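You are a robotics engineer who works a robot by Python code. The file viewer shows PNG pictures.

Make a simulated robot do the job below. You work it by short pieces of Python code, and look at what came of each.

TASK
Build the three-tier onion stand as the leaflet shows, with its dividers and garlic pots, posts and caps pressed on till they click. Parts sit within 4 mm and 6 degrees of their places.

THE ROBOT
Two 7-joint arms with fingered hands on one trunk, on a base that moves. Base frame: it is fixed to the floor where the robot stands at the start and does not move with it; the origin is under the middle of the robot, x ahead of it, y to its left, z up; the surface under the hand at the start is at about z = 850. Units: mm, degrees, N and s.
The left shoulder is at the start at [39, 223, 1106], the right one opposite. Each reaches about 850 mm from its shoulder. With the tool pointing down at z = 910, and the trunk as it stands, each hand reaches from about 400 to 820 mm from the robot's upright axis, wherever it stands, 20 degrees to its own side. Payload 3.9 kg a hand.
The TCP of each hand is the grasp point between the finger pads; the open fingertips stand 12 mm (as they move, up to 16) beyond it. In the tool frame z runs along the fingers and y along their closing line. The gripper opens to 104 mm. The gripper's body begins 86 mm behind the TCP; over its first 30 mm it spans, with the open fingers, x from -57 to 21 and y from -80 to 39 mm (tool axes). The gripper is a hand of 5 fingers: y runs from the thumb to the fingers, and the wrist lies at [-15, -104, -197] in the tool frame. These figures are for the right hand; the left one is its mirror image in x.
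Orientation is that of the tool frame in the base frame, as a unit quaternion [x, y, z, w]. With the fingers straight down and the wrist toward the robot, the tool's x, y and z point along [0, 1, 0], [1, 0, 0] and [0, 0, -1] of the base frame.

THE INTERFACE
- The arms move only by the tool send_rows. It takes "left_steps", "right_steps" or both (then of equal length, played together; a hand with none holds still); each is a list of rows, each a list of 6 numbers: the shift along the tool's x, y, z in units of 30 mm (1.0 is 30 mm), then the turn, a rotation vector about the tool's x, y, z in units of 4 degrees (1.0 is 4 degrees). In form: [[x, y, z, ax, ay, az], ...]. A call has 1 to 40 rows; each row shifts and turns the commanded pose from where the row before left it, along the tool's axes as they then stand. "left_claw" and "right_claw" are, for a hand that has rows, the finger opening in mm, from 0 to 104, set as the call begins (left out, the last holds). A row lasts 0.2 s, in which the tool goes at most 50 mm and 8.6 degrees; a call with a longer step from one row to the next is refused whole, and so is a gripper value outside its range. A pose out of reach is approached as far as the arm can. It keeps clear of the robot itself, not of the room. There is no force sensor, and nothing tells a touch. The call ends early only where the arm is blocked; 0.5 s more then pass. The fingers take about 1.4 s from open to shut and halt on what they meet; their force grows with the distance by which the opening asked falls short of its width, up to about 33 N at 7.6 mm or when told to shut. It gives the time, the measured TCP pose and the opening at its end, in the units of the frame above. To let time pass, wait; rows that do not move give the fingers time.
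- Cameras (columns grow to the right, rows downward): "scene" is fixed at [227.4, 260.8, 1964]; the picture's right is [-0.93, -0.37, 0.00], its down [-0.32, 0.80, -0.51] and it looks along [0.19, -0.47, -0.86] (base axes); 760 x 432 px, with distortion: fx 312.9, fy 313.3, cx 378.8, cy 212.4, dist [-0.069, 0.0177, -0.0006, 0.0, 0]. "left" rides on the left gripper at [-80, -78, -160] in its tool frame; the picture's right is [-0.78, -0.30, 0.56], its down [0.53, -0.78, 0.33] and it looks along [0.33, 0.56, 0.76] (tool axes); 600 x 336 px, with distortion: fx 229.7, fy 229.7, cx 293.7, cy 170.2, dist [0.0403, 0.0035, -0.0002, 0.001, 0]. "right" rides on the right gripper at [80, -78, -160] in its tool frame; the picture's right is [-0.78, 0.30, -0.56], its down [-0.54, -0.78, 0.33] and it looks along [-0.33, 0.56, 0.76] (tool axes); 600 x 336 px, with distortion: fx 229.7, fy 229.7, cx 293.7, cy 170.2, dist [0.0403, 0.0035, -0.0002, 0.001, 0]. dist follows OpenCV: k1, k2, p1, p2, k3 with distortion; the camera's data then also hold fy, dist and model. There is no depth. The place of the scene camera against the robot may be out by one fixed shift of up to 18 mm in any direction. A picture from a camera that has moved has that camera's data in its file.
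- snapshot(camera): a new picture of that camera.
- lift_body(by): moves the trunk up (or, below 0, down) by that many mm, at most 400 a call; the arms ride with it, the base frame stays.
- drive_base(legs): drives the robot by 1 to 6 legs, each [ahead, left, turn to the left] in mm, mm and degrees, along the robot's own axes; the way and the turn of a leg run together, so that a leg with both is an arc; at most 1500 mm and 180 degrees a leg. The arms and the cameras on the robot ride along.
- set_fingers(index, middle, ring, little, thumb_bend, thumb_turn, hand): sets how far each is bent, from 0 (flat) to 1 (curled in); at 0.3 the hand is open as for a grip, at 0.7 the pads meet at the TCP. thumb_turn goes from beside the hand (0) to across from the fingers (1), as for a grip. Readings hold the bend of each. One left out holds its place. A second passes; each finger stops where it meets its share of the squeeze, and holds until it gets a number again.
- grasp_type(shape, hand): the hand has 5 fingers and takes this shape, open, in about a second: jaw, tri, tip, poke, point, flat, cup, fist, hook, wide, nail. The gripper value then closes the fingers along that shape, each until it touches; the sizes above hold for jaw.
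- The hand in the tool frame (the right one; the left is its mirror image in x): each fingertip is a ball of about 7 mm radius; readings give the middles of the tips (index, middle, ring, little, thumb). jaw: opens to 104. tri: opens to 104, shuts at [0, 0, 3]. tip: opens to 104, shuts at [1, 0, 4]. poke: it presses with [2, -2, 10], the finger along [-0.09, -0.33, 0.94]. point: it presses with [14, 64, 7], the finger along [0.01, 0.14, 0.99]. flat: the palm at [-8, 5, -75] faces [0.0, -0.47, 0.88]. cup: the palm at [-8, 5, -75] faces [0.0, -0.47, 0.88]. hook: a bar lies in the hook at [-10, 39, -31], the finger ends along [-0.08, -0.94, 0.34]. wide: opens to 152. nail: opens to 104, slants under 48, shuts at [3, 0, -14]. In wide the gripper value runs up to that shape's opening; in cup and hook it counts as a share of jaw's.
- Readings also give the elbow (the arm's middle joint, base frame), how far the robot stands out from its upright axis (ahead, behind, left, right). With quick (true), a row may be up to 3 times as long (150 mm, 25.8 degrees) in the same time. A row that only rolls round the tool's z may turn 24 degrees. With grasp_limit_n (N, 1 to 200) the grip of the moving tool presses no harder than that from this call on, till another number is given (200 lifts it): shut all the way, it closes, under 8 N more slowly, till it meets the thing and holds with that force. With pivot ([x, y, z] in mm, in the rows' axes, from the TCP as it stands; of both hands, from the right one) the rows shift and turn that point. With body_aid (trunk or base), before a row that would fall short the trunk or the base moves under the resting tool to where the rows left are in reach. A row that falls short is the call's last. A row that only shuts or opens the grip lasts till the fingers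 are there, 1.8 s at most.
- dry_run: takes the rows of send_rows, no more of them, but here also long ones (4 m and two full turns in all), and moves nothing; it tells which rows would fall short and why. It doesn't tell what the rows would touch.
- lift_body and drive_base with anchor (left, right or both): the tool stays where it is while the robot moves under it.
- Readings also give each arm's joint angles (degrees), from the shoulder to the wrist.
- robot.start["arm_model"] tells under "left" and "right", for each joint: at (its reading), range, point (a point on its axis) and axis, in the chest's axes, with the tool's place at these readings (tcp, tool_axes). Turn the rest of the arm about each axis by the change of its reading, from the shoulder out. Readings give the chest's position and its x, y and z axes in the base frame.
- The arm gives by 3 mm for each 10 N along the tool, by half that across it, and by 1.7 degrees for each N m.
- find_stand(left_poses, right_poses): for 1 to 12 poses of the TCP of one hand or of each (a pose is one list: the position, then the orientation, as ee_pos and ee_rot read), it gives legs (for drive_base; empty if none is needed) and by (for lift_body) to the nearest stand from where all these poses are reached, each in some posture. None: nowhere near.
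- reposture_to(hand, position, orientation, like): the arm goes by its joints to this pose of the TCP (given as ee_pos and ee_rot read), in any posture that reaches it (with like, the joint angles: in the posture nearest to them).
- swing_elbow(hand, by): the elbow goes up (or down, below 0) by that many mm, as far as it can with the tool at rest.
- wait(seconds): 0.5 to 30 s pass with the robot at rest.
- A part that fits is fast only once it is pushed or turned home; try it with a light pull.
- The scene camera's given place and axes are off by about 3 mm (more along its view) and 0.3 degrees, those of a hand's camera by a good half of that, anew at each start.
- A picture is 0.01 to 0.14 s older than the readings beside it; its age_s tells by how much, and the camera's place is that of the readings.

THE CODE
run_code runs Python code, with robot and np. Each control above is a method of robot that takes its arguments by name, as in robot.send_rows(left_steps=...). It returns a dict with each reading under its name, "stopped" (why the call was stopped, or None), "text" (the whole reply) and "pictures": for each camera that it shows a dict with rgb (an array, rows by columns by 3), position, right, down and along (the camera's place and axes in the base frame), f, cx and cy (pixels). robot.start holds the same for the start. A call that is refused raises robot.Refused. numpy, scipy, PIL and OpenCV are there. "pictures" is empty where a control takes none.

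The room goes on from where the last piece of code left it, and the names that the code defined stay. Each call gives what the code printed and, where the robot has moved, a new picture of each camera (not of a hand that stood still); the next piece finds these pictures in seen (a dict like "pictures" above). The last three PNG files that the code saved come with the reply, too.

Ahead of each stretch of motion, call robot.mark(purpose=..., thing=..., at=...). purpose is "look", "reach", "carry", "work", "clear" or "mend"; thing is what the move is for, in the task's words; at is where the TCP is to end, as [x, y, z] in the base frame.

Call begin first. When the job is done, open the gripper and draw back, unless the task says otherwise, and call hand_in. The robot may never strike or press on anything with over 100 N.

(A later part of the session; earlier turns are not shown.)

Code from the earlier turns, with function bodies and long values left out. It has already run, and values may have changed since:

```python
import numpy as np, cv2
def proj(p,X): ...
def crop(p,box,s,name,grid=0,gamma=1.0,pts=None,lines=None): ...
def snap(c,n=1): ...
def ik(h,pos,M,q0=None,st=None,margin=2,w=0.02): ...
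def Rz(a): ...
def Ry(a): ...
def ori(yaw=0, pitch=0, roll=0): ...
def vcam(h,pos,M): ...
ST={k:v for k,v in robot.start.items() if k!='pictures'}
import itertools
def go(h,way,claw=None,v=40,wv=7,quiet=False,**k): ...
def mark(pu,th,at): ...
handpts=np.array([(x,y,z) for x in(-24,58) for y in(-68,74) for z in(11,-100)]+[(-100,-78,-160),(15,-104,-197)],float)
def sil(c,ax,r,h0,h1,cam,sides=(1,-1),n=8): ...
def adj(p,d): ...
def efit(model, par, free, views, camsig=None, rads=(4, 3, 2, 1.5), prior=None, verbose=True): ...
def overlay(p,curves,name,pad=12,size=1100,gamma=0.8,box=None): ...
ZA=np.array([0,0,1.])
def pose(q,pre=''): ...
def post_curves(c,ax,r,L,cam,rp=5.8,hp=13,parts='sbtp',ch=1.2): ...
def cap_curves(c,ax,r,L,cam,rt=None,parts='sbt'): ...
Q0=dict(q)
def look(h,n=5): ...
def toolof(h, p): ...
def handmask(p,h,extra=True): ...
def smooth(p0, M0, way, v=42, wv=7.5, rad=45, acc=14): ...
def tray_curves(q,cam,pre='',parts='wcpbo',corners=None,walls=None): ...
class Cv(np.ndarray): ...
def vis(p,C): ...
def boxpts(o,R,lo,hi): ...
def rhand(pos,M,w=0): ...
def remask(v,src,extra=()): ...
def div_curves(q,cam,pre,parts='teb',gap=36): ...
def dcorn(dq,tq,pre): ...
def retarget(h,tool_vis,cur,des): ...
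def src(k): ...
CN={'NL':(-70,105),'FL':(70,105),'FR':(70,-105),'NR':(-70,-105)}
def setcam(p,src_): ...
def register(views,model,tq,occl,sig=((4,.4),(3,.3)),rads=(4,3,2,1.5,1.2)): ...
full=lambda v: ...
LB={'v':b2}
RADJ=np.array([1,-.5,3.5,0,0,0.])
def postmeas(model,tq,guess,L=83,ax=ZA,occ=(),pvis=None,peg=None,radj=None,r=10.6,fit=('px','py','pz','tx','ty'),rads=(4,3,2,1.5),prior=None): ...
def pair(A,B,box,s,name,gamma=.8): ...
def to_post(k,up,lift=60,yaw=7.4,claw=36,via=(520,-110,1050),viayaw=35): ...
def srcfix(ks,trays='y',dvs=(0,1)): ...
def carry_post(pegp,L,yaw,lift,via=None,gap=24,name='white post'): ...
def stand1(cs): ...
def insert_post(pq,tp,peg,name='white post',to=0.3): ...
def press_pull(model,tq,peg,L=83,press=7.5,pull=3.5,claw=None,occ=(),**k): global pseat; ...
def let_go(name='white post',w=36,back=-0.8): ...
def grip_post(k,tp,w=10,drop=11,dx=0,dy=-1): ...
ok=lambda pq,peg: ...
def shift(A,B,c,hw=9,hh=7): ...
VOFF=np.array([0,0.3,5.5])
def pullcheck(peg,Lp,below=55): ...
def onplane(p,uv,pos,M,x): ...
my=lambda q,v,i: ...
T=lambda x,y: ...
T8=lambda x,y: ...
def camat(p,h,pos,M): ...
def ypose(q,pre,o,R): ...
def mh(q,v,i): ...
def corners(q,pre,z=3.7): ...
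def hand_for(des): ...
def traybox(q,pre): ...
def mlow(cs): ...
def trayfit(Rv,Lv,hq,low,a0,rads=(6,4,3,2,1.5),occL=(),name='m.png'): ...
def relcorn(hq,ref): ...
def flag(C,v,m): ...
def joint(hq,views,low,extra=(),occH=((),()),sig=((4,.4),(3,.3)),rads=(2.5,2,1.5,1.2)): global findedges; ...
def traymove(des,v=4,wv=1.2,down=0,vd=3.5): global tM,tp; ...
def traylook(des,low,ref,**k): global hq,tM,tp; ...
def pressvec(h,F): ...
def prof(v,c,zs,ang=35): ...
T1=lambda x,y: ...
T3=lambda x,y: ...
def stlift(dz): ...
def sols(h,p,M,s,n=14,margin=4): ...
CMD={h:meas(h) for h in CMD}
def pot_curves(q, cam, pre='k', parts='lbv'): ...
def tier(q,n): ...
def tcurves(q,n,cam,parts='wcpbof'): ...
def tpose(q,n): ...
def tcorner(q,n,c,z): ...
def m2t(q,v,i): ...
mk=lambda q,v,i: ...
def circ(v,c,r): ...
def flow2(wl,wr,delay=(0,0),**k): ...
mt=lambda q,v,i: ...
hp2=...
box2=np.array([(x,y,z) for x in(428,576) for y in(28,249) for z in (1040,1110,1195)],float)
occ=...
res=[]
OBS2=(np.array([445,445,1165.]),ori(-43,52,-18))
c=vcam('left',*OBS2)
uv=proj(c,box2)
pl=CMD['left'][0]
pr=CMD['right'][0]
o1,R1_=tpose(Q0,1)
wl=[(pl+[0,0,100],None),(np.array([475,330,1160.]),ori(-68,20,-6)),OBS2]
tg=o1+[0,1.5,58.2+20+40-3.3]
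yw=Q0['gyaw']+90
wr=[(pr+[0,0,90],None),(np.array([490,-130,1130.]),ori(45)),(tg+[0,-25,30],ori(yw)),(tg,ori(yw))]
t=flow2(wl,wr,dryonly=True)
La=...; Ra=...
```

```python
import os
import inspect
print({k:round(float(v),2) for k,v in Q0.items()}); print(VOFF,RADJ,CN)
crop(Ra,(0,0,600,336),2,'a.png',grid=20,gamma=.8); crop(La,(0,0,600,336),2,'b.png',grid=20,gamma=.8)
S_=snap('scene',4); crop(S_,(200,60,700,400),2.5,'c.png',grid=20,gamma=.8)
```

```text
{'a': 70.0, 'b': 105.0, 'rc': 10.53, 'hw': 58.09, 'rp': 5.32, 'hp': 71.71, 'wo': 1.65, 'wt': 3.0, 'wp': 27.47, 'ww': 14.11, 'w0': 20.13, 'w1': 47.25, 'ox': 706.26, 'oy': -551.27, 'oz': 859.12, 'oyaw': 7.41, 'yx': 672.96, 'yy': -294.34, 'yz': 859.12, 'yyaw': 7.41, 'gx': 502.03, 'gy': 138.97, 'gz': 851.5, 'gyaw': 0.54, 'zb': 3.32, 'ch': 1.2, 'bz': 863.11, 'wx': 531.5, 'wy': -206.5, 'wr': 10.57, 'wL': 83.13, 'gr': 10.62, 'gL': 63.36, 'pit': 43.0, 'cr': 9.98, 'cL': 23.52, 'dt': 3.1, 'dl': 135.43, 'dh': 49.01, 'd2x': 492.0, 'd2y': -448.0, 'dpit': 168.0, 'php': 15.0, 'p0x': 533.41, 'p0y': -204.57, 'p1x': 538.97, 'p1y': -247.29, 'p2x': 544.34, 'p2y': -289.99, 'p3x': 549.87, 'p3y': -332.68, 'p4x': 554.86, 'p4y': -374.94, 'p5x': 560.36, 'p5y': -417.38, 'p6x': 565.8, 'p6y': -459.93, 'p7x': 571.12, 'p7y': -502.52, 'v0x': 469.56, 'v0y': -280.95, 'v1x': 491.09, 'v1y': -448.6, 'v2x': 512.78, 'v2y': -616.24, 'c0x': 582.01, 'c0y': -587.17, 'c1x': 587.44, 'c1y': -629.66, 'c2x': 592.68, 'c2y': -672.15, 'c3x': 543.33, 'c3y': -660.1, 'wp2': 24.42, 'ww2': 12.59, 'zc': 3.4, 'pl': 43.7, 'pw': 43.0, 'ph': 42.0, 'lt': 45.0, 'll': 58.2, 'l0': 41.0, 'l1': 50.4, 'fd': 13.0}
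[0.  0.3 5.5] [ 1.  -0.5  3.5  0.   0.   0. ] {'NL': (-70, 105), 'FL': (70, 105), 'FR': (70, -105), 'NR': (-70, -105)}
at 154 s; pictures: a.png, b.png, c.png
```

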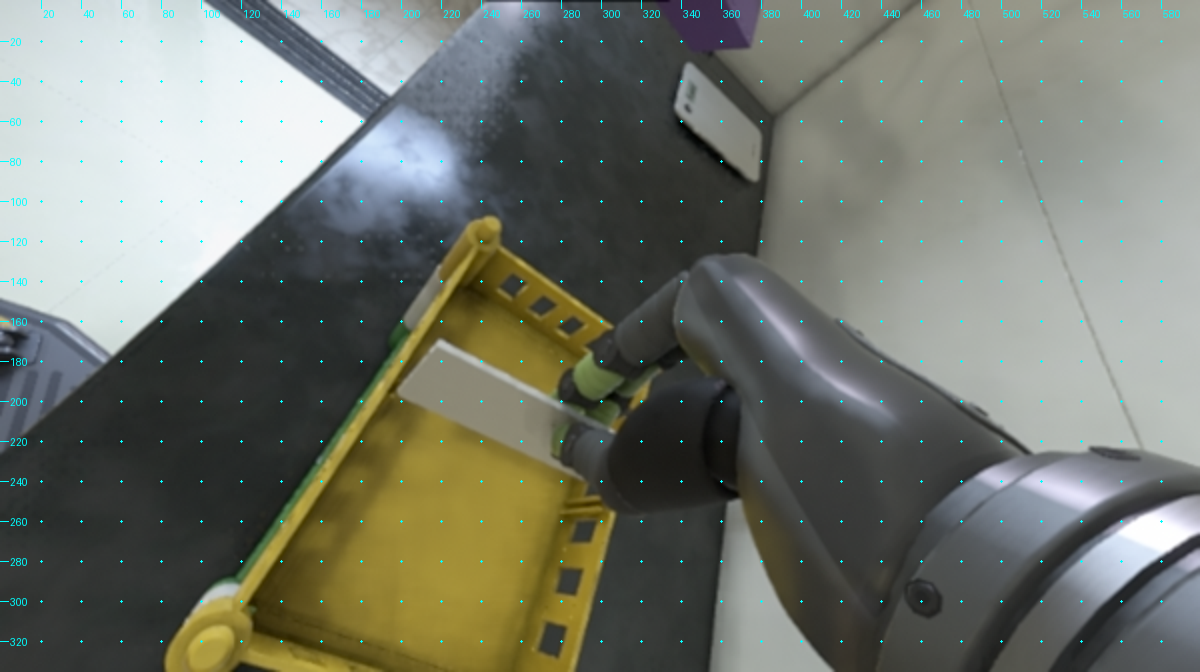

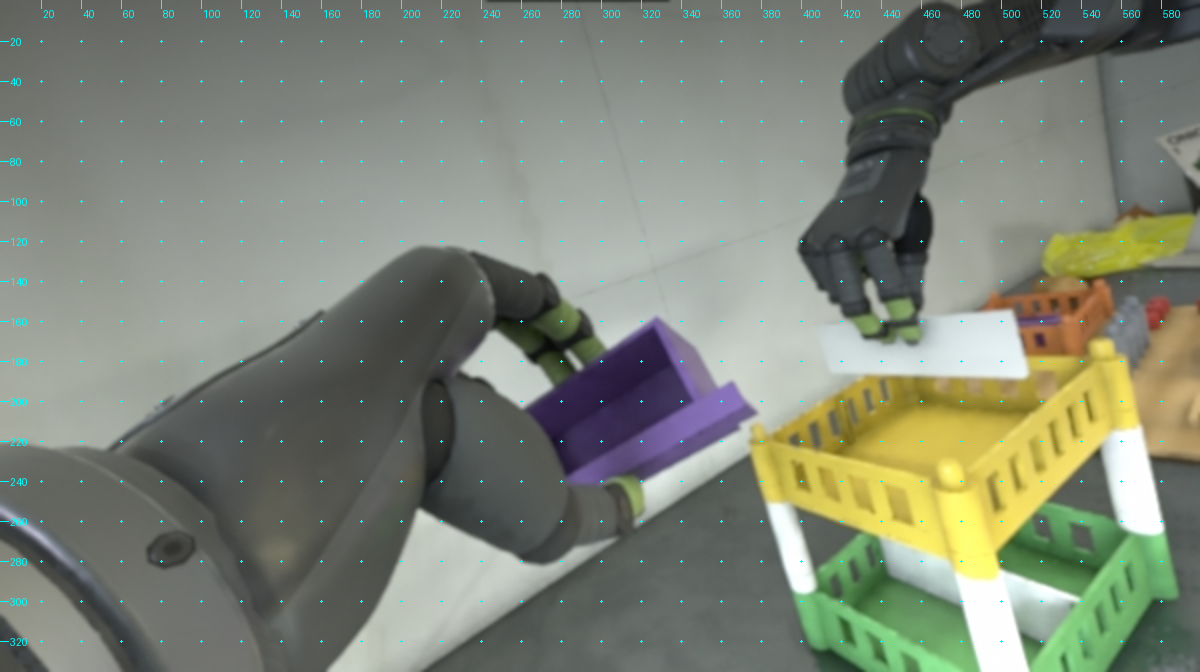

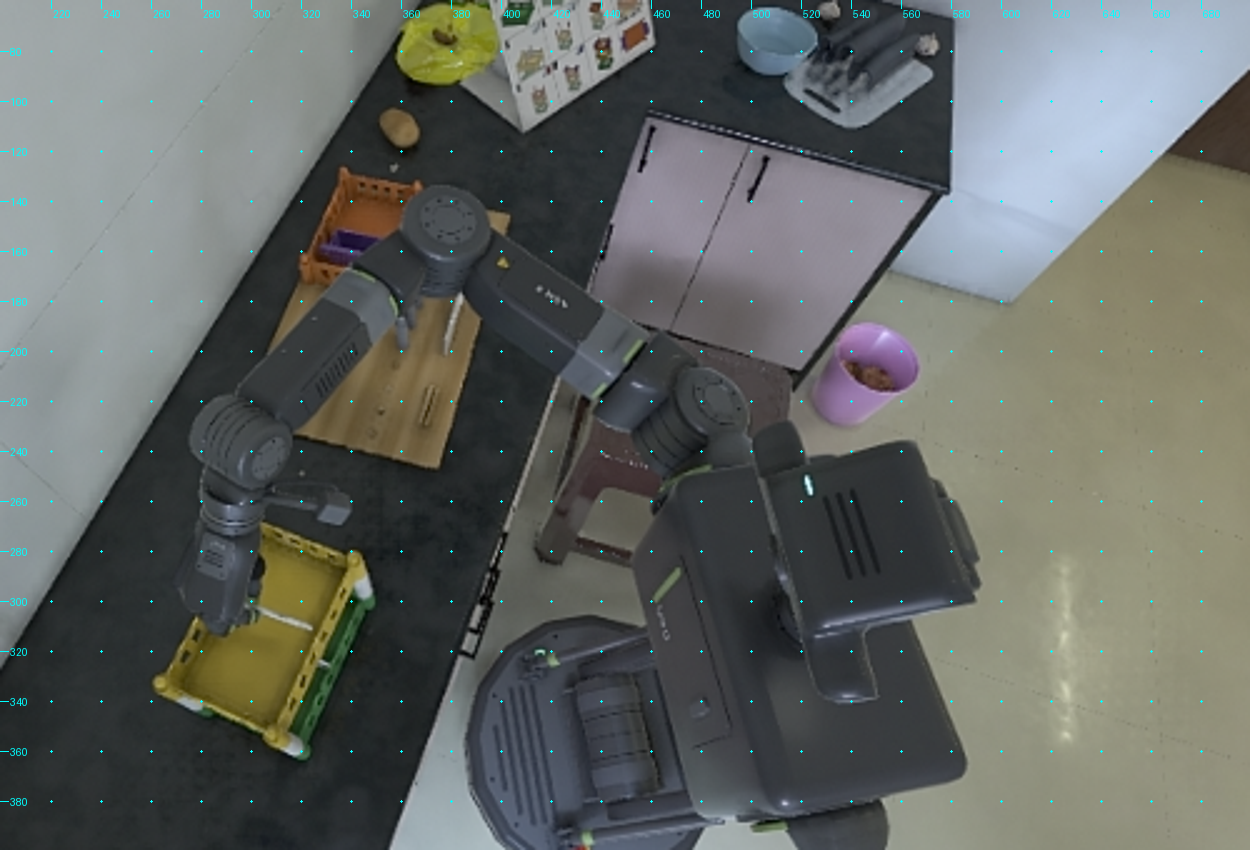

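```python
src11='''
TZ=[0,140,260]
def occl(S,cam,boxes,cyls,o,R):
    # S world points; boxes (lo,hi) and cyls (x,y,r,z0,z1) in the stand frame
    X=(np.asarray(S)-o)@R; c=R.T@(np.array(cam)-o); d=c-X; bad=np.zeros(len(X),bool)
    for lo,hi in boxes:
        t0=(np.array(lo)-X)/(d+1e-9); t1=(np.array(hi)-X)/(d+1e-9)
        a=np.minimum(t0,t1).max(1); b=np.maximum(t0,t1).min(1); bad|=(a<b)&(b>0.004)&(a<1)
    for x,y,r,z0,z1 in cyls:
        cc=np.array([x,y]); t=((cc-X[:,:2])*d[:,:2]).sum(1)/(d[:,:2]**2).sum(1); Y=X+t[:,None]*d
        bad|=(t>0)&(np.linalg.norm(X[:,:2]-cc,axis=1)>r+1)&(np.linalg.norm(Y[:,:2]-cc,axis=1)<r+1.5)&(Y[:,2]<z1)&(Y[:,2]>z0)
    return bad
def standm(ntr,top=(),parts='wcpbof',low=True):
    # ntr trays are in place; top: corners of the highest tray that carry a post
    def m(q,v,i):
        cam=v['position']; o,R=pose(q,'g'); G=[]
        cy=[(*CN[c],10.6,TZ[n]+58,TZ[n+1]+4) for n in range(ntr-1) for c in CN]+[(*CN[c],10.6,TZ[ntr-1]+58,TZ[ntr-1]+(135 if ntr<3 else 82)) for c in top]
        bx=[((-72.5,-107.5,TZ[n]+3),(72.5,107.5,TZ[n]+58.5)) for n in range(ntr)]
        cb=[[(*CN[c],10.6,TZ[n]+3,TZ[n]+59) for c in CN] for n in range(ntr)]
        out=[]
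        for n in range(ntr):
            if not low and n<ntr-1: continue
            C=tcurves(q,n,cam,parts.replace('p',''))
            if n==ntr-1 and 'p' in parts:
                free=[k for k,c in enumerate(CN) if c not in top]
                if free:
                    t=dict(q,sx=q['gx'],sy=q['gy'],syaw=q['gyaw'],sz=q['gz']+TZ[n]); C+=tray_curves(t,cam,'s','p',corners=free)
            Pc=[]
            if n<ntr-1:
                for c in CN: Pc+=sil(tcorner(q,n,c,58.7),ZA,10.6,5,TZ[n+1]-TZ[n]-62,cam,n=8)
            elif n<2:
                for c in top: Pc+=post_curves(tcorner(q,n,c,58.7),ZA,10.6,q['gL'] if n else q['wL'],cam,hp=15,rp=5.6,parts='sp')
            else:
                for c in top: Pc+=cap_curves(tcorner(q,n,c,58.7),ZA,10,23.5,cam,parts='st')
            for CC,bb in((C,bx[n+1:]),(Pc,bx)):
                if not CC: continue
                bad=occl(np.vstack(CC),cam,bb,cy+sum(cb[n+1:],[]),o,R); k=0
                for S in CC: out.append(Cv(np.asarray(S),bad[k:k+len(S)]|getattr(S,'bad',False))); k+=len(S)
        return out
    return m
POTM=np.array([(262,205),(328,156),(356,190),(368,188),(380,205),(322,243),(275,250)])
def lookL(n=5,pot=True):
    p=handmask(look('left',n),'left')
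    if pot: cv2.fillPoly(p['mask'],[POTM],1)
    return p
def lookR(n=5): return handmask(look('right',n),'right')
'''
open('lib11.py','w').write(src11); exec(src11)
La=lookL(6); Ra=lookR(6)
sm=standm(2)
b0=adj(La,np.array([5.5,-4,2,-.15,.42,-.25])); a0=adj(Ra,RADJ)
tp,tM=toolof('right',a0)
o1,R1=tpose(Q0,1)
g=(tp-[0,0,41],Rz(90.54))
B=boxpts(*g,(-6,-72,-3),(6,72,52))
a2,b2=register([a0,b0],sm,Q0,[[B],[B]+rhand(tp,tM)],sig=((4,.4),(8,.8)),rads=(6,5,4,3,2,1.5,1.2))
overlay(a2,vis(a2,sm(Q0,a2,0)),'a.png',box=(70,90,340,336)); overlay(b2,vis(b2,sm(Q0,b2,1)),'b.png',box=(360,140,600,336))
print(toolof('right',a2)[0]-CMD['right'][0],toolof('left',b2)[0]-CMD['left'][0])
```

```text
med res [(0.24, 164), (0.23, 395)] cam [[-0.63, -1.26, 0.24, -0.05, -0.28, -0.09], [-0.52, 2.59, -1.28, 0.08, -0.36, 0.17]]
[-0.45 -2.06  5.29] [ 0.18 -4.22  4.63]
at 154 s; pictures: a.png, b.png
```

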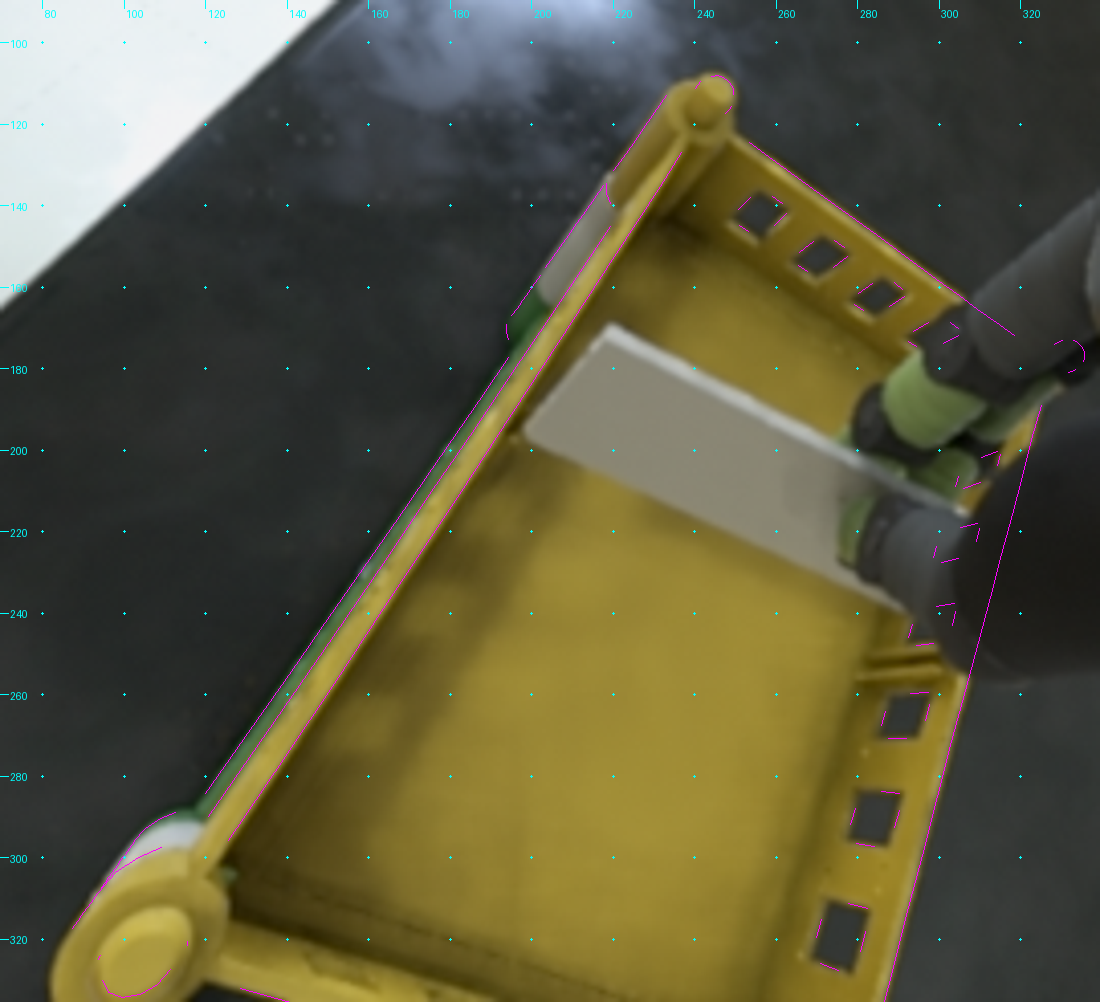

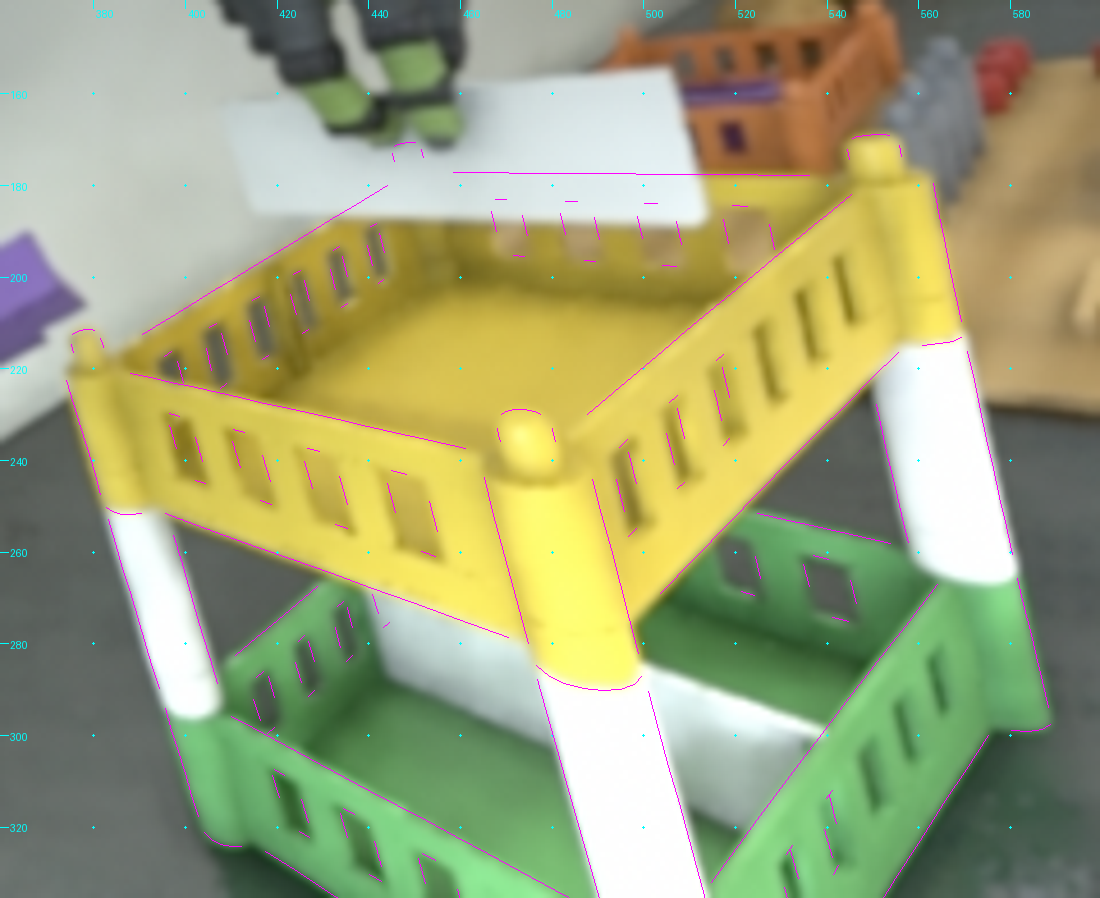

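```python
src12='''
def tq_of(n): return dict(Q0,tx=Q0['gx'],ty=Q0['gy'],tyaw=Q0['gyaw'],tz=Q0['gz']+TZ[n])
def divlook(n,guess,sm,a0=None,extraR=(),extraL=(),rads=(4,3,2,1.5),parts='teb',pot=True):
    R_=lookR(6); L_=lookL(6,pot)
    a=adj(R_,RADJ) if a0 is None else setcam(R_,a0); b=setcam(L_,LB['v']); tp,tM=toolof('right',a)
    B=boxpts(*guess,(-5,-71,-3),(5,71,52))
    a2,b2=register([a,b],sm,Q0,[[B],[B]+rhand(tp,tM)]); LB['v']=b2; LB['r']=a2
    tp,tM=toolof('right',a2)
    a3=remask(a2,R_,extraR); b3=remask(b2,L_,list(rhand(tp,tM))+list(extraL))
    dq=ypose(dict(Q0,dl=135.8,dh=49.7,dt=3),'d_',*guess)
    o,R=pose(Q0,'g')
    def mdv(q,v,i):
        C=div_curves(q,v['position'],'d_',parts,gap=-4); out=[]
        for S in C:
            X=(S-o)@R; c=R.T@(np.array(v['position'])-o); d=c-X; t=(TZ[n]+58.5-X[:,2])/d[:,2]; Y=X+t[:,None]*d
            bad=(t>0)&((np.abs(Y[:,0])>66)|(np.abs(Y[:,1])>101))
            out.append(Cv(S,bad))
        return out
    d,_=efit(mdv,dq,['d_x','d_y','d_z','d_yaw','d_rx','d_ry'],[a3,b3],rads=rads)
    print('vis-cmd',tp-CMD['right'][0]); print(dcorn(d,tq_of(n),'t'))
    for v,nm,i in((a3,'a.png',0),(b3,'b.png',1)):
        uv=proj(v,B); overlay(v,vis(v,mdv(d,v,i))+vis(v,sm(Q0,v,i)),nm,box=(int(uv[:,0].min()-25),int(uv[:,1].min()-15),int(uv[:,0].max()+25),int(uv[:,1].max()+45)))
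    return d,tp,tM
'''
open('lib12.py','w').write(src12); exec(src12)
LB['v']=b2
tp=toolof('right',a2)[0]
d,tp,tM=divlook(1,(tp+[0,-2,-41],Rz(90.54)@Ry(3)),sm,a0=a2,rads=(6,5,4,3,2,1.5))
```

```text
med res [(0.25, 168), (0.24, 403)] cam [[-0.1, -0.09, -0.01, 0.01, -0.02, 0.0], [-0.02, -0.01, 0.01, -0.0, 0.0, 0.0]]
d_x=503.43(0.14) d_y=134.03(0.15) d_z=1070.75(0.15) d_yaw=94.48(0.21) d_rx=-0.42(0.21) d_ry=6.37(0.25)
  med res [(0.14, 35), (0.12, 53)] cam []
vis-cmd [-0.5  -2.11  5.32]
[[-66.38  -9.67  78.75]
 [ 69.08  -0.24  79.75]
 [-67.13  -4.2  128.15]
 [ 68.34   5.23 129.14]]
at 154 s; pictures: a.png, b.png
```

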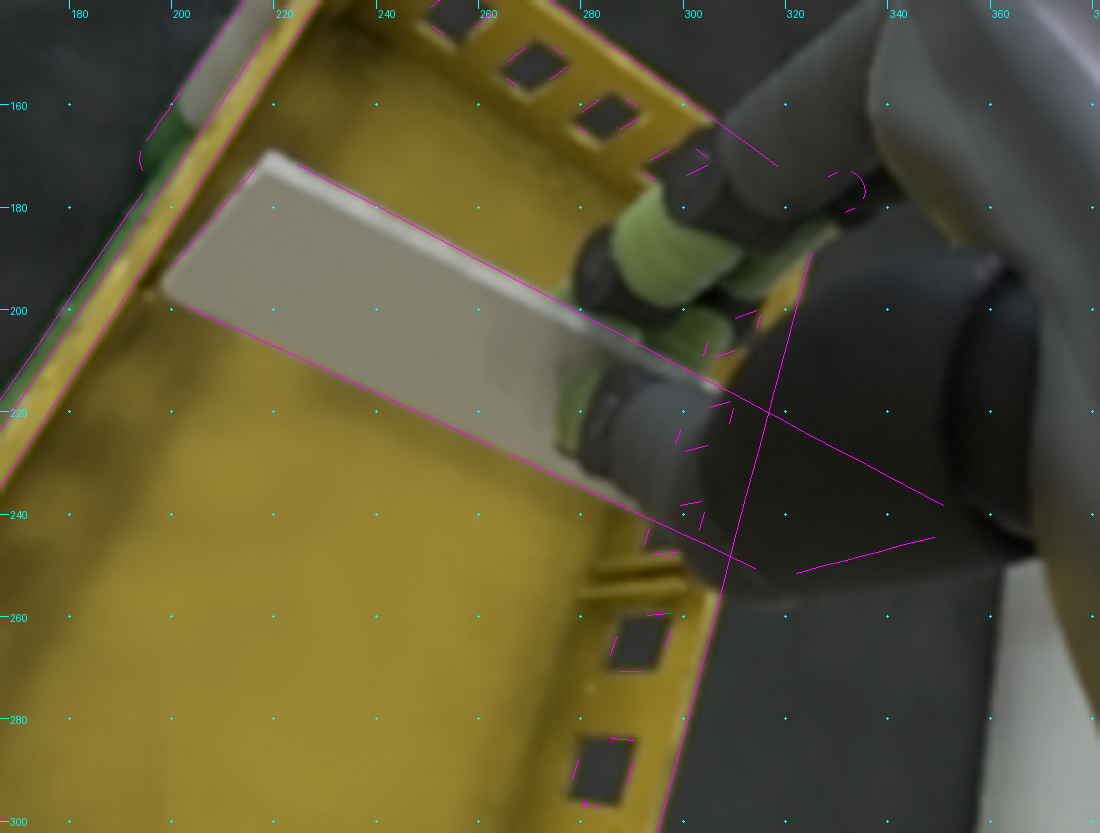

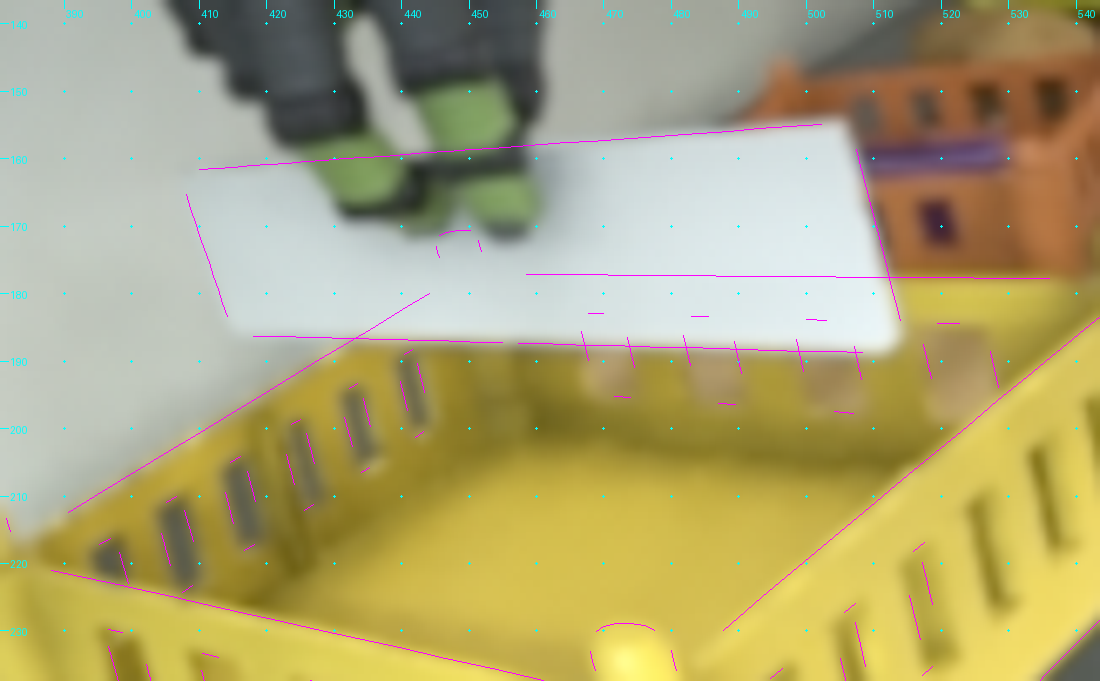

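```python
o1,R1=tpose(Q0,1)
des=(o1+R1@[0,0,61.5],R1@Rz(90))
p1,M1=retarget('right',tp,pose(d,'d_'),des); p0,M0=CMD['right']
print(p1-p0)
mark('carry','divider',p1)
W=[(a,b,50) for a,b in smooth(p0,M0,[(p1,M1)],v=7,wv=2.5,acc=3.5)]
go('right',W,wv=8.5)
tp=tp+p1-p0; tM=M1@M0.T@tM
d,tp,tM=divlook(1,des,sm,a0=vcam('right',tp,tM))
```

```text
[ -0.75   0.49 -17.5 ]
right pos [ 499.7  140.6 1089.7] err [-1.58 -0.37  0.8 ] rot err [-0.28 -0.32  0.07] w 0.3 q [106, 49, -103, 100, 108, -45, -11]
t 155.1 stopped: None

  med res [(0.17, 147), (0.25, 387)] cam [[-1.04, 0.38, -0.38, -0.3, -0.21, 0.02], [0.01, 0.45, -0.26, -0.01, 0.02, 0.06]]
d_x=501.65(0.14) d_y=138.43(0.14) d_z=1052.30(0.15) d_yaw=90.74(0.18) d_rx=-0.18(0.21) d_ry=0.44(0.24)
  med res [(0.09, 35), (0.1, 54)] cam []
vis-cmd [-1.01 -2.5   4.79]
[[-68.28  -0.78  60.59]
 [ 67.52  -0.3   61.02]
 [-68.44  -0.4  110.29]
 [ 67.36   0.08 110.71]]
at 155 s; pictures: scene, right, a.png, b.png
```

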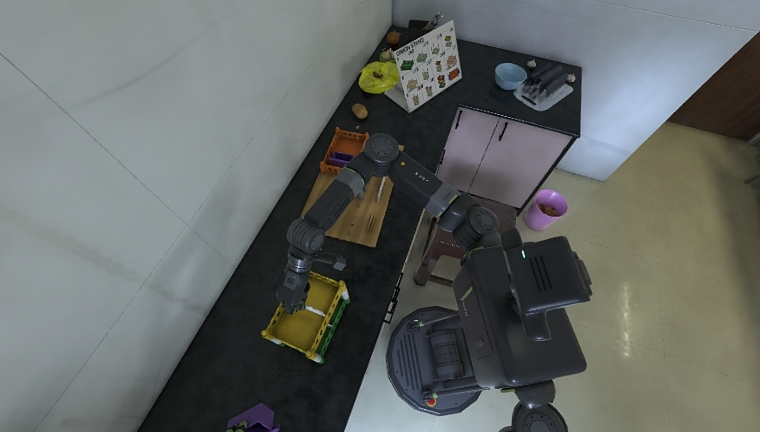

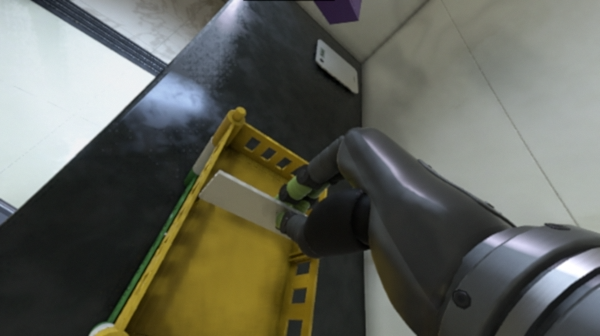

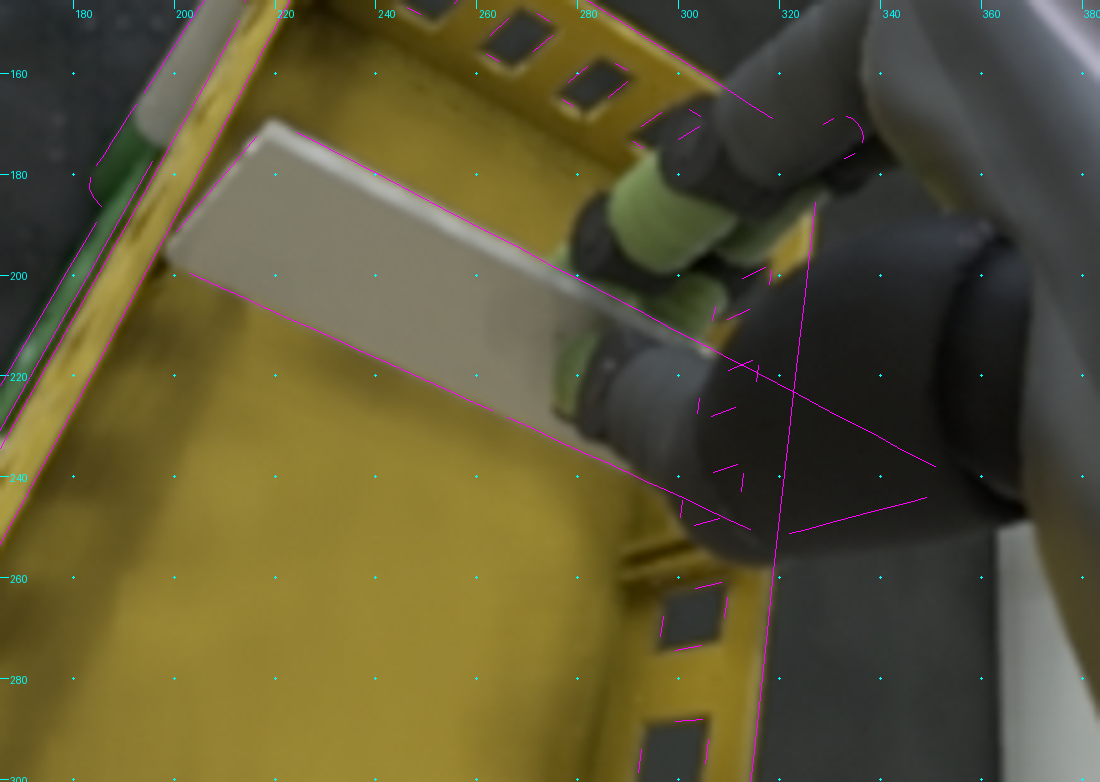

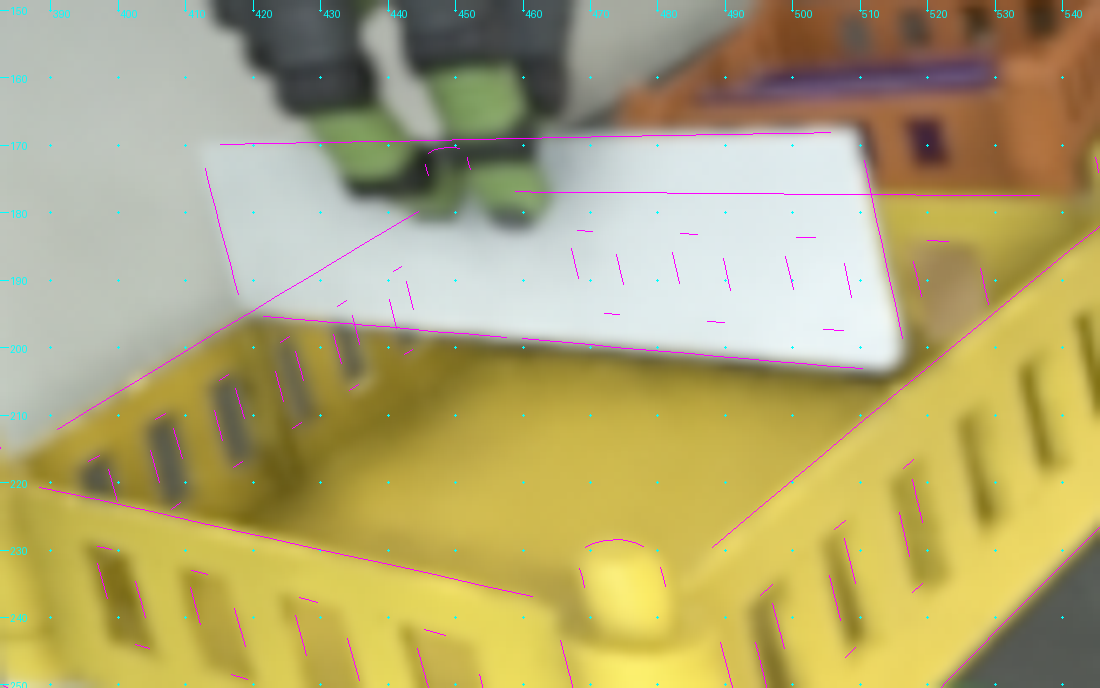

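```python
des=(o1+R1@[0,0,59],R1@Rz(90))
p1,M1=retarget('right',tp,pose(d,'d_'),des); p0,M0=CMD['right']
mark('work','divider',p1-[0,0,55])
go('right',[(p1,M1,4),(p1-[0,0,15],M1,4)],wv=2)
tp=tp+CMD['right'][0]-p0; tM=M1@M0.T@tM
d,tp,tM=divlook(1,(o1+R1@[0,0,44],R1@Rz(90)),sm,a0=vcam('right',tp,tM))
```

```text
right pos [ 501.4  141.7 1073.4] err [-0.39  0.5   1.3 ] rot err [-0.25 -0.17  0.06] w 0.3 q [105, 49, -104, 100, 107, -42, -11]
t 156.5 stopped: None

  med res [(0.14, 142), (0.23, 371)] cam [[0.42, 0.67, 0.43, -0.0, 0.07, -0.26], [-0.39, -0.15, -0.01, 0.01, -0.01, 0.01]]
d_x=502.04(0.17) d_y=138.97(0.15) d_z=1035.96(0.16) d_yaw=90.56(0.20) d_rx=0.91(0.23) d_ry=0.20(0.24)
  med res [(0.09, 33), (0.15, 49)] cam []
vis-cmd [-0.36 -2.22  5.11]
[[-67.88  -0.02  45.54]
 [ 67.9    0.02  43.38]
 [-67.09   0.15  95.24]
 [ 68.69   0.19  93.07]]
at 157 s; pictures: scene, right, a.png, b.png
```

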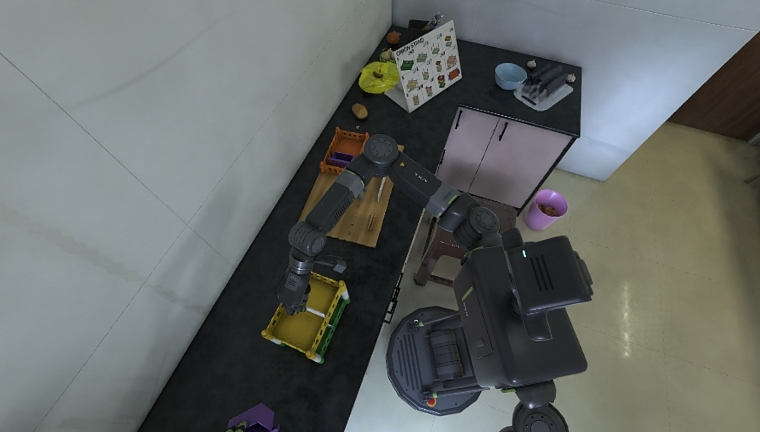

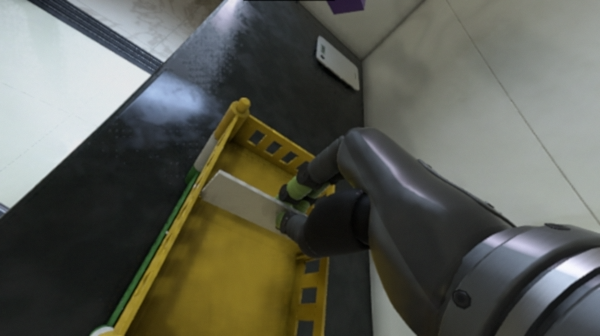

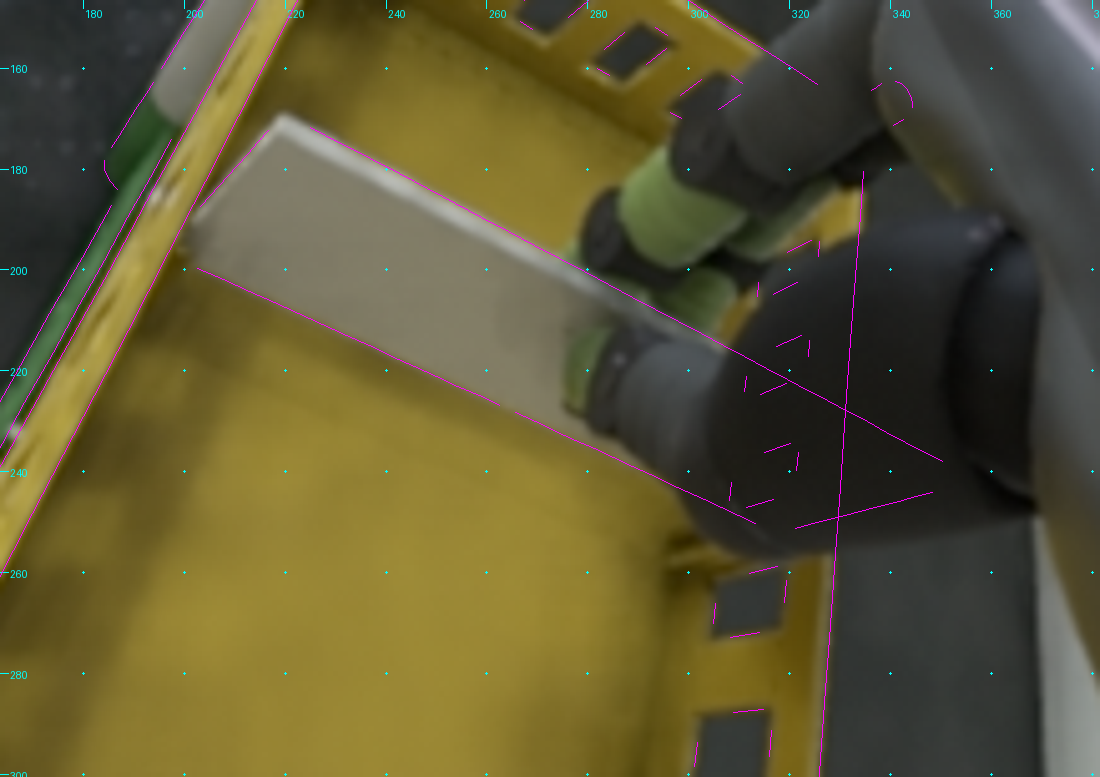

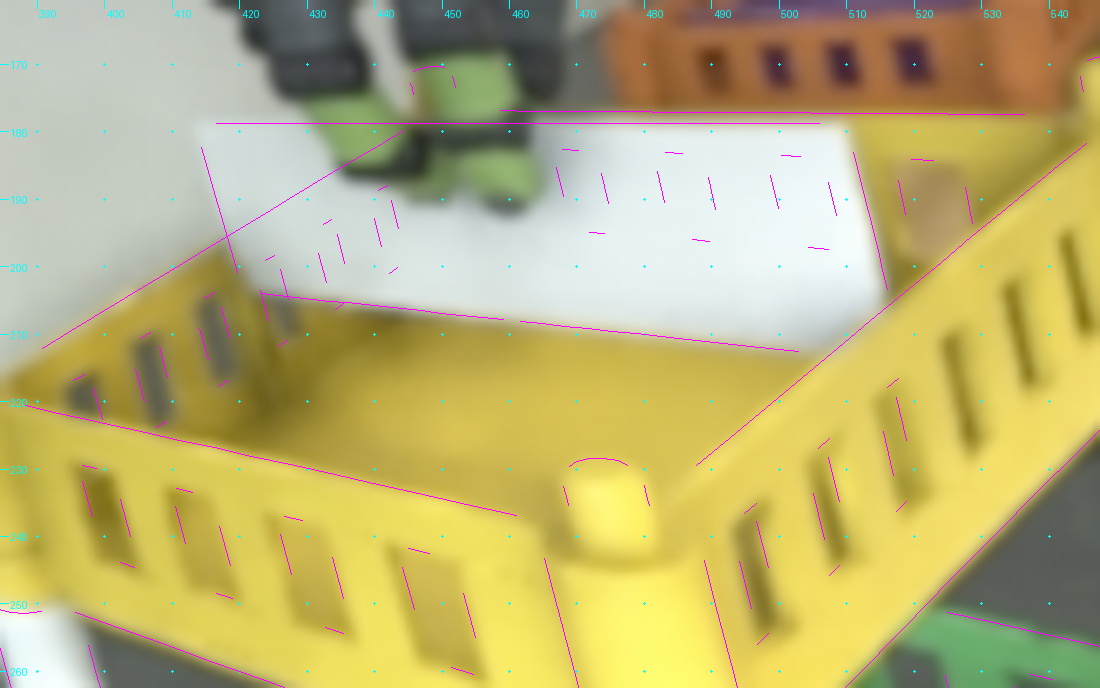

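```python
p0,M0=CMD['right']
go('right',[(p0-[0,0,30],None,7),(p0-[0,0,40.5],None,3.5)])
print(ST['right_fingertips'])
tp=tp-[0,0,37]
d,tp,tM=divlook(1,(o1+R1@[0,0,8],R1@Rz(90)),sm,a0=vcam('right',tp,tM))
```

```text
right pos [ 500.6  140.5 1034.2] err [-1.19 -0.7   2.6 ] rot err [-0.03 -0.28 -0.06] w 0.3 q [100, 49, -105, 100, 103, -38, -11]
t 158.5 stopped: None
[[8.9, 2.7, 3.1], [-9.1, 4.6, 3.0], [-24.6, -4.6, -65.8], [-37.6, -6.2, -70.7], [0.8, -7.1, 2.4]]

  med res [(0.16, 134), (0.25, 364)] cam [[-0.47, 0.05, -1.02, 0.09, -0.05, -0.07], [-0.42, -0.05, 0.02, -0.03, -0.03, 0.0]]
d_x=499.14(0.64) d_y=138.77(0.27) d_z=999.15(0.23) d_yaw=90.87(0.43) d_rx=-0.14(0.31) d_ry=0.24(0.36)
  med res [(0.19, 23), (0.14, 34)] cam []
vis-cmd [-0.6  -2.03  7.8 ]
[[-70.78  -0.56   7.49]
 [ 65.01   0.21   7.81]
 [-70.9   -0.35  57.19]
 [ 64.89   0.42  57.51]]
at 158 s; pictures: scene, right, a.png, b.png
```

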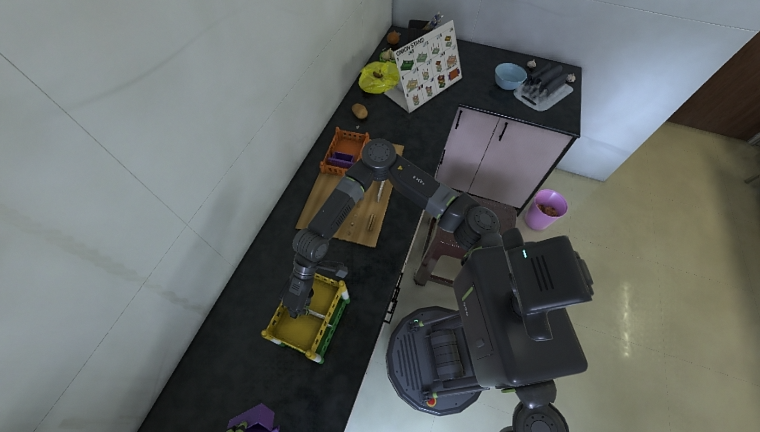

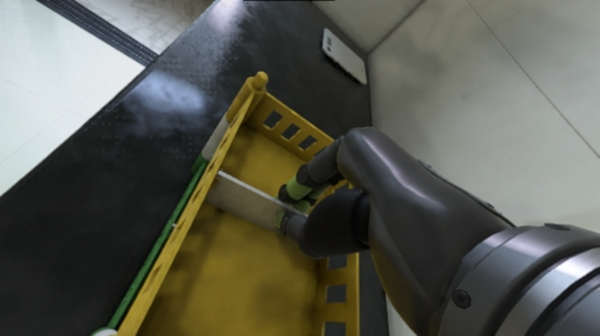

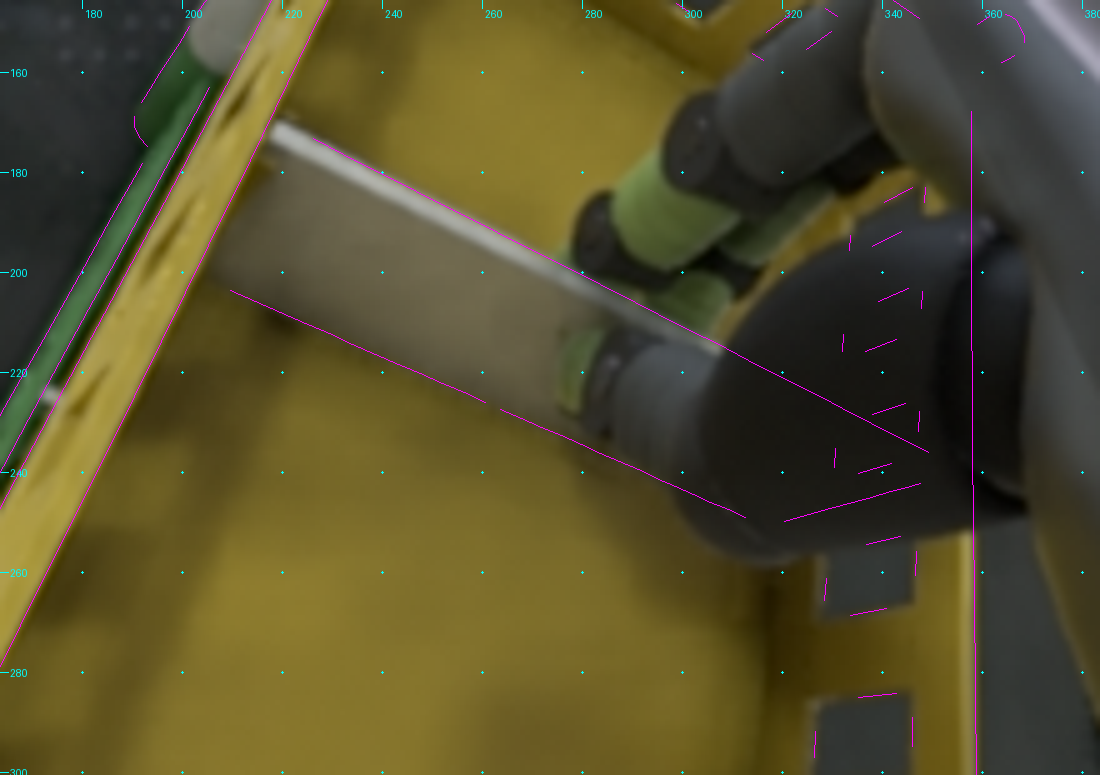

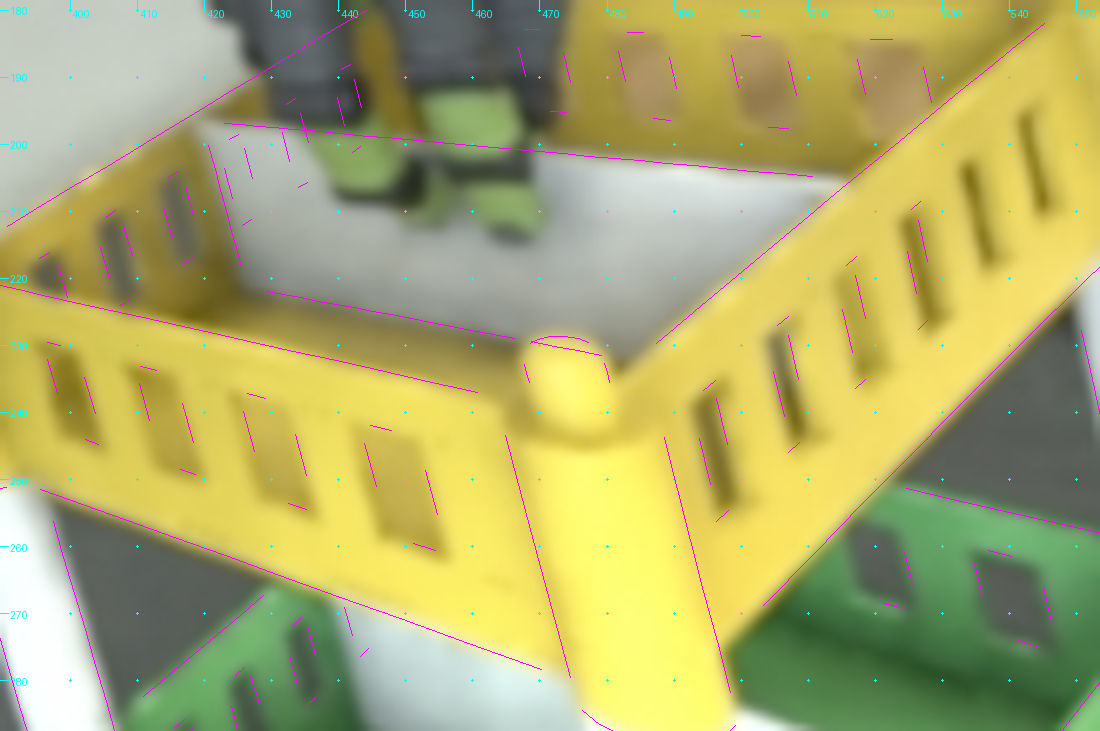

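```python
Lv=LB['v']; lp,lM=toolof('left',Lv)
def vis_test(pos,M):
    v=vcam('left',pos,M); out=[]
    for n,zs in((1,(58,85,120)),(2,(3,58,95))):
        for c in CN:
            uv=proj(v,[tcorner(Q0,n,c,z) for z in zs])
            dist=[-cv2.pointPolygonTest(POTM.astype(np.float32),(float(a),float(b)),True) for a,b in uv]
            out.append(f"{n}{c}:{uv.round().astype(int).tolist()} d{min(dist):.0f}")
    return out
for yaw,pit,rol in((-43,52,-18),(-39,52,-18),(-38,52,-18),(-38,56,-18)):
    M=ori(yaw,pit,rol)@CMD['left'][1].T@lM
    print(yaw,pit,rol); print('\n'.join(vis_test(lp,M)))
print(ST['left_joint angles'],Lv['position'])
```

```text
-43 52 -18
1NL:[[476, 241], [470, 220], [463, 191]] d84
1FL:[[380, 219], [376, 205], [370, 186]] d-2
1FR:[[449, 177], [447, 165], [443, 149]] d75
1NR:[[551, 178], [548, 161], [544, 139]] d173
2NL:[[463, 189], [452, 143], [444, 110]] d84
2FL:[[370, 184], [361, 154], [355, 132]] d4
2FR:[[442, 148], [436, 122], [432, 104]] d84
2NR:[[543, 137], [537, 100], [533, 75]] d177
-39 52 -18
1NL:[[490, 245], [484, 223], [477, 193]] d98
1FL:[[390, 219], [386, 204], [380, 185]] d6
1FR:[[467, 176], [464, 163], [461, 146]] d92
1NR:[[583, 179], [579, 161], [575, 136]] d204
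2NL:[[476, 190], [465, 141], [458, 107]] d98
2FL:[[380, 183], [371, 151], [365, 129]] d12
2FR:[[460, 145], [454, 118], [450, 99]] d100
2NR:[[575, 134], [568, 94], [564, 66]] d207
-38 52 -18
1NL:[[494, 246], [488, 223], [481, 193]] d101
1FL:[[392, 219], [388, 204], [383, 184]] d8
1FR:[[472, 176], [469, 163], [465, 146]] d97
1NR:[[591, 179], [588, 160], [584, 135]] d213
2NL:[[480, 191], [469, 141], [461, 106]] d101
2FL:[[382, 183], [373, 151], [367, 128]] d15
2FR:[[465, 144], [459, 116], [455, 97]] d104
2NR:[[583, 133], [577, 92], [573, 63]] d216
-38 56 -18
1NL:[[505, 258], [498, 234], [489, 201]] d109
1FL:[[399, 229], [394, 213], [388, 193]] d14
1FR:[[483, 188], [480, 174], [475, 157]] d104
1NR:[[612, 193], [607, 173], [600, 147]] d228
2NL:[[488, 199], [475, 147], [466, 112]] d108
2FL:[[388, 191], [379, 159], [373, 136]] d14
2FR:[[475, 155], [468, 127], [463, 108]] d107
2NR:[[600, 144], [591, 102], [585, 73]] d228
[68.3, 37.0, -46.0, 57.0, 140.4, -65.2, -56.6] [ 274.86  509.23 1228.67]
at 158 s; pictures: none, as the robot has not moved
```

```python
def hover_src(k): return src(k)+[0.5,0.3,Q0['gL']+14+22-4]
p,M=CMD['right']
hov=hover_src(7)
way=[(p+[0,0,3.5+62],None),(np.array([530,-130,1100.]),ori(50)),(hov+[0,10,45],ori(7.4)),(hov,ori(7.4))]
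sv=CMD['right']; CMD['right']=(p+[0,0,3.5],M)
print(flow2([(CMD['left'][0],ori(-39,52,-18))],way,delay=(4,0),dryonly=True)); CMD['right']=sv
print(sols('right',src(7)+[0,0,50],ori(7.4),ST,n=4))
```

```text
every row is in reach
left fingertips at the last pose, as now bent (base frame): [[460.0, 427.0, 1190.0], [471.0, 440.0, 1185.0], [424.0, 503.0, 1194.0], [428.0, 515.0, 1192.0], [427.0, 446.0, 1143.0]]
right fingertips at the last pose, as now bent (base frame): [[573.0, -493.0, 952.0], [578.0, -510.0, 953.0], [571.0, -527.0, 1022.0], [570.0, -540.0, 1027.0], [565.0, -503.0, 954.0]]
[(0.0, [74, 109, -104, 81, 115, -25, -20], [203, -502, 1252]), (0.0, [90, 111, -112, 81, 104, -31, -15], [190, -506, 1224]), (0.0, [98, 113, -115, 81, 99, -35, -14], [184, -506, 1208])]
at 158 s; pictures: scene
```

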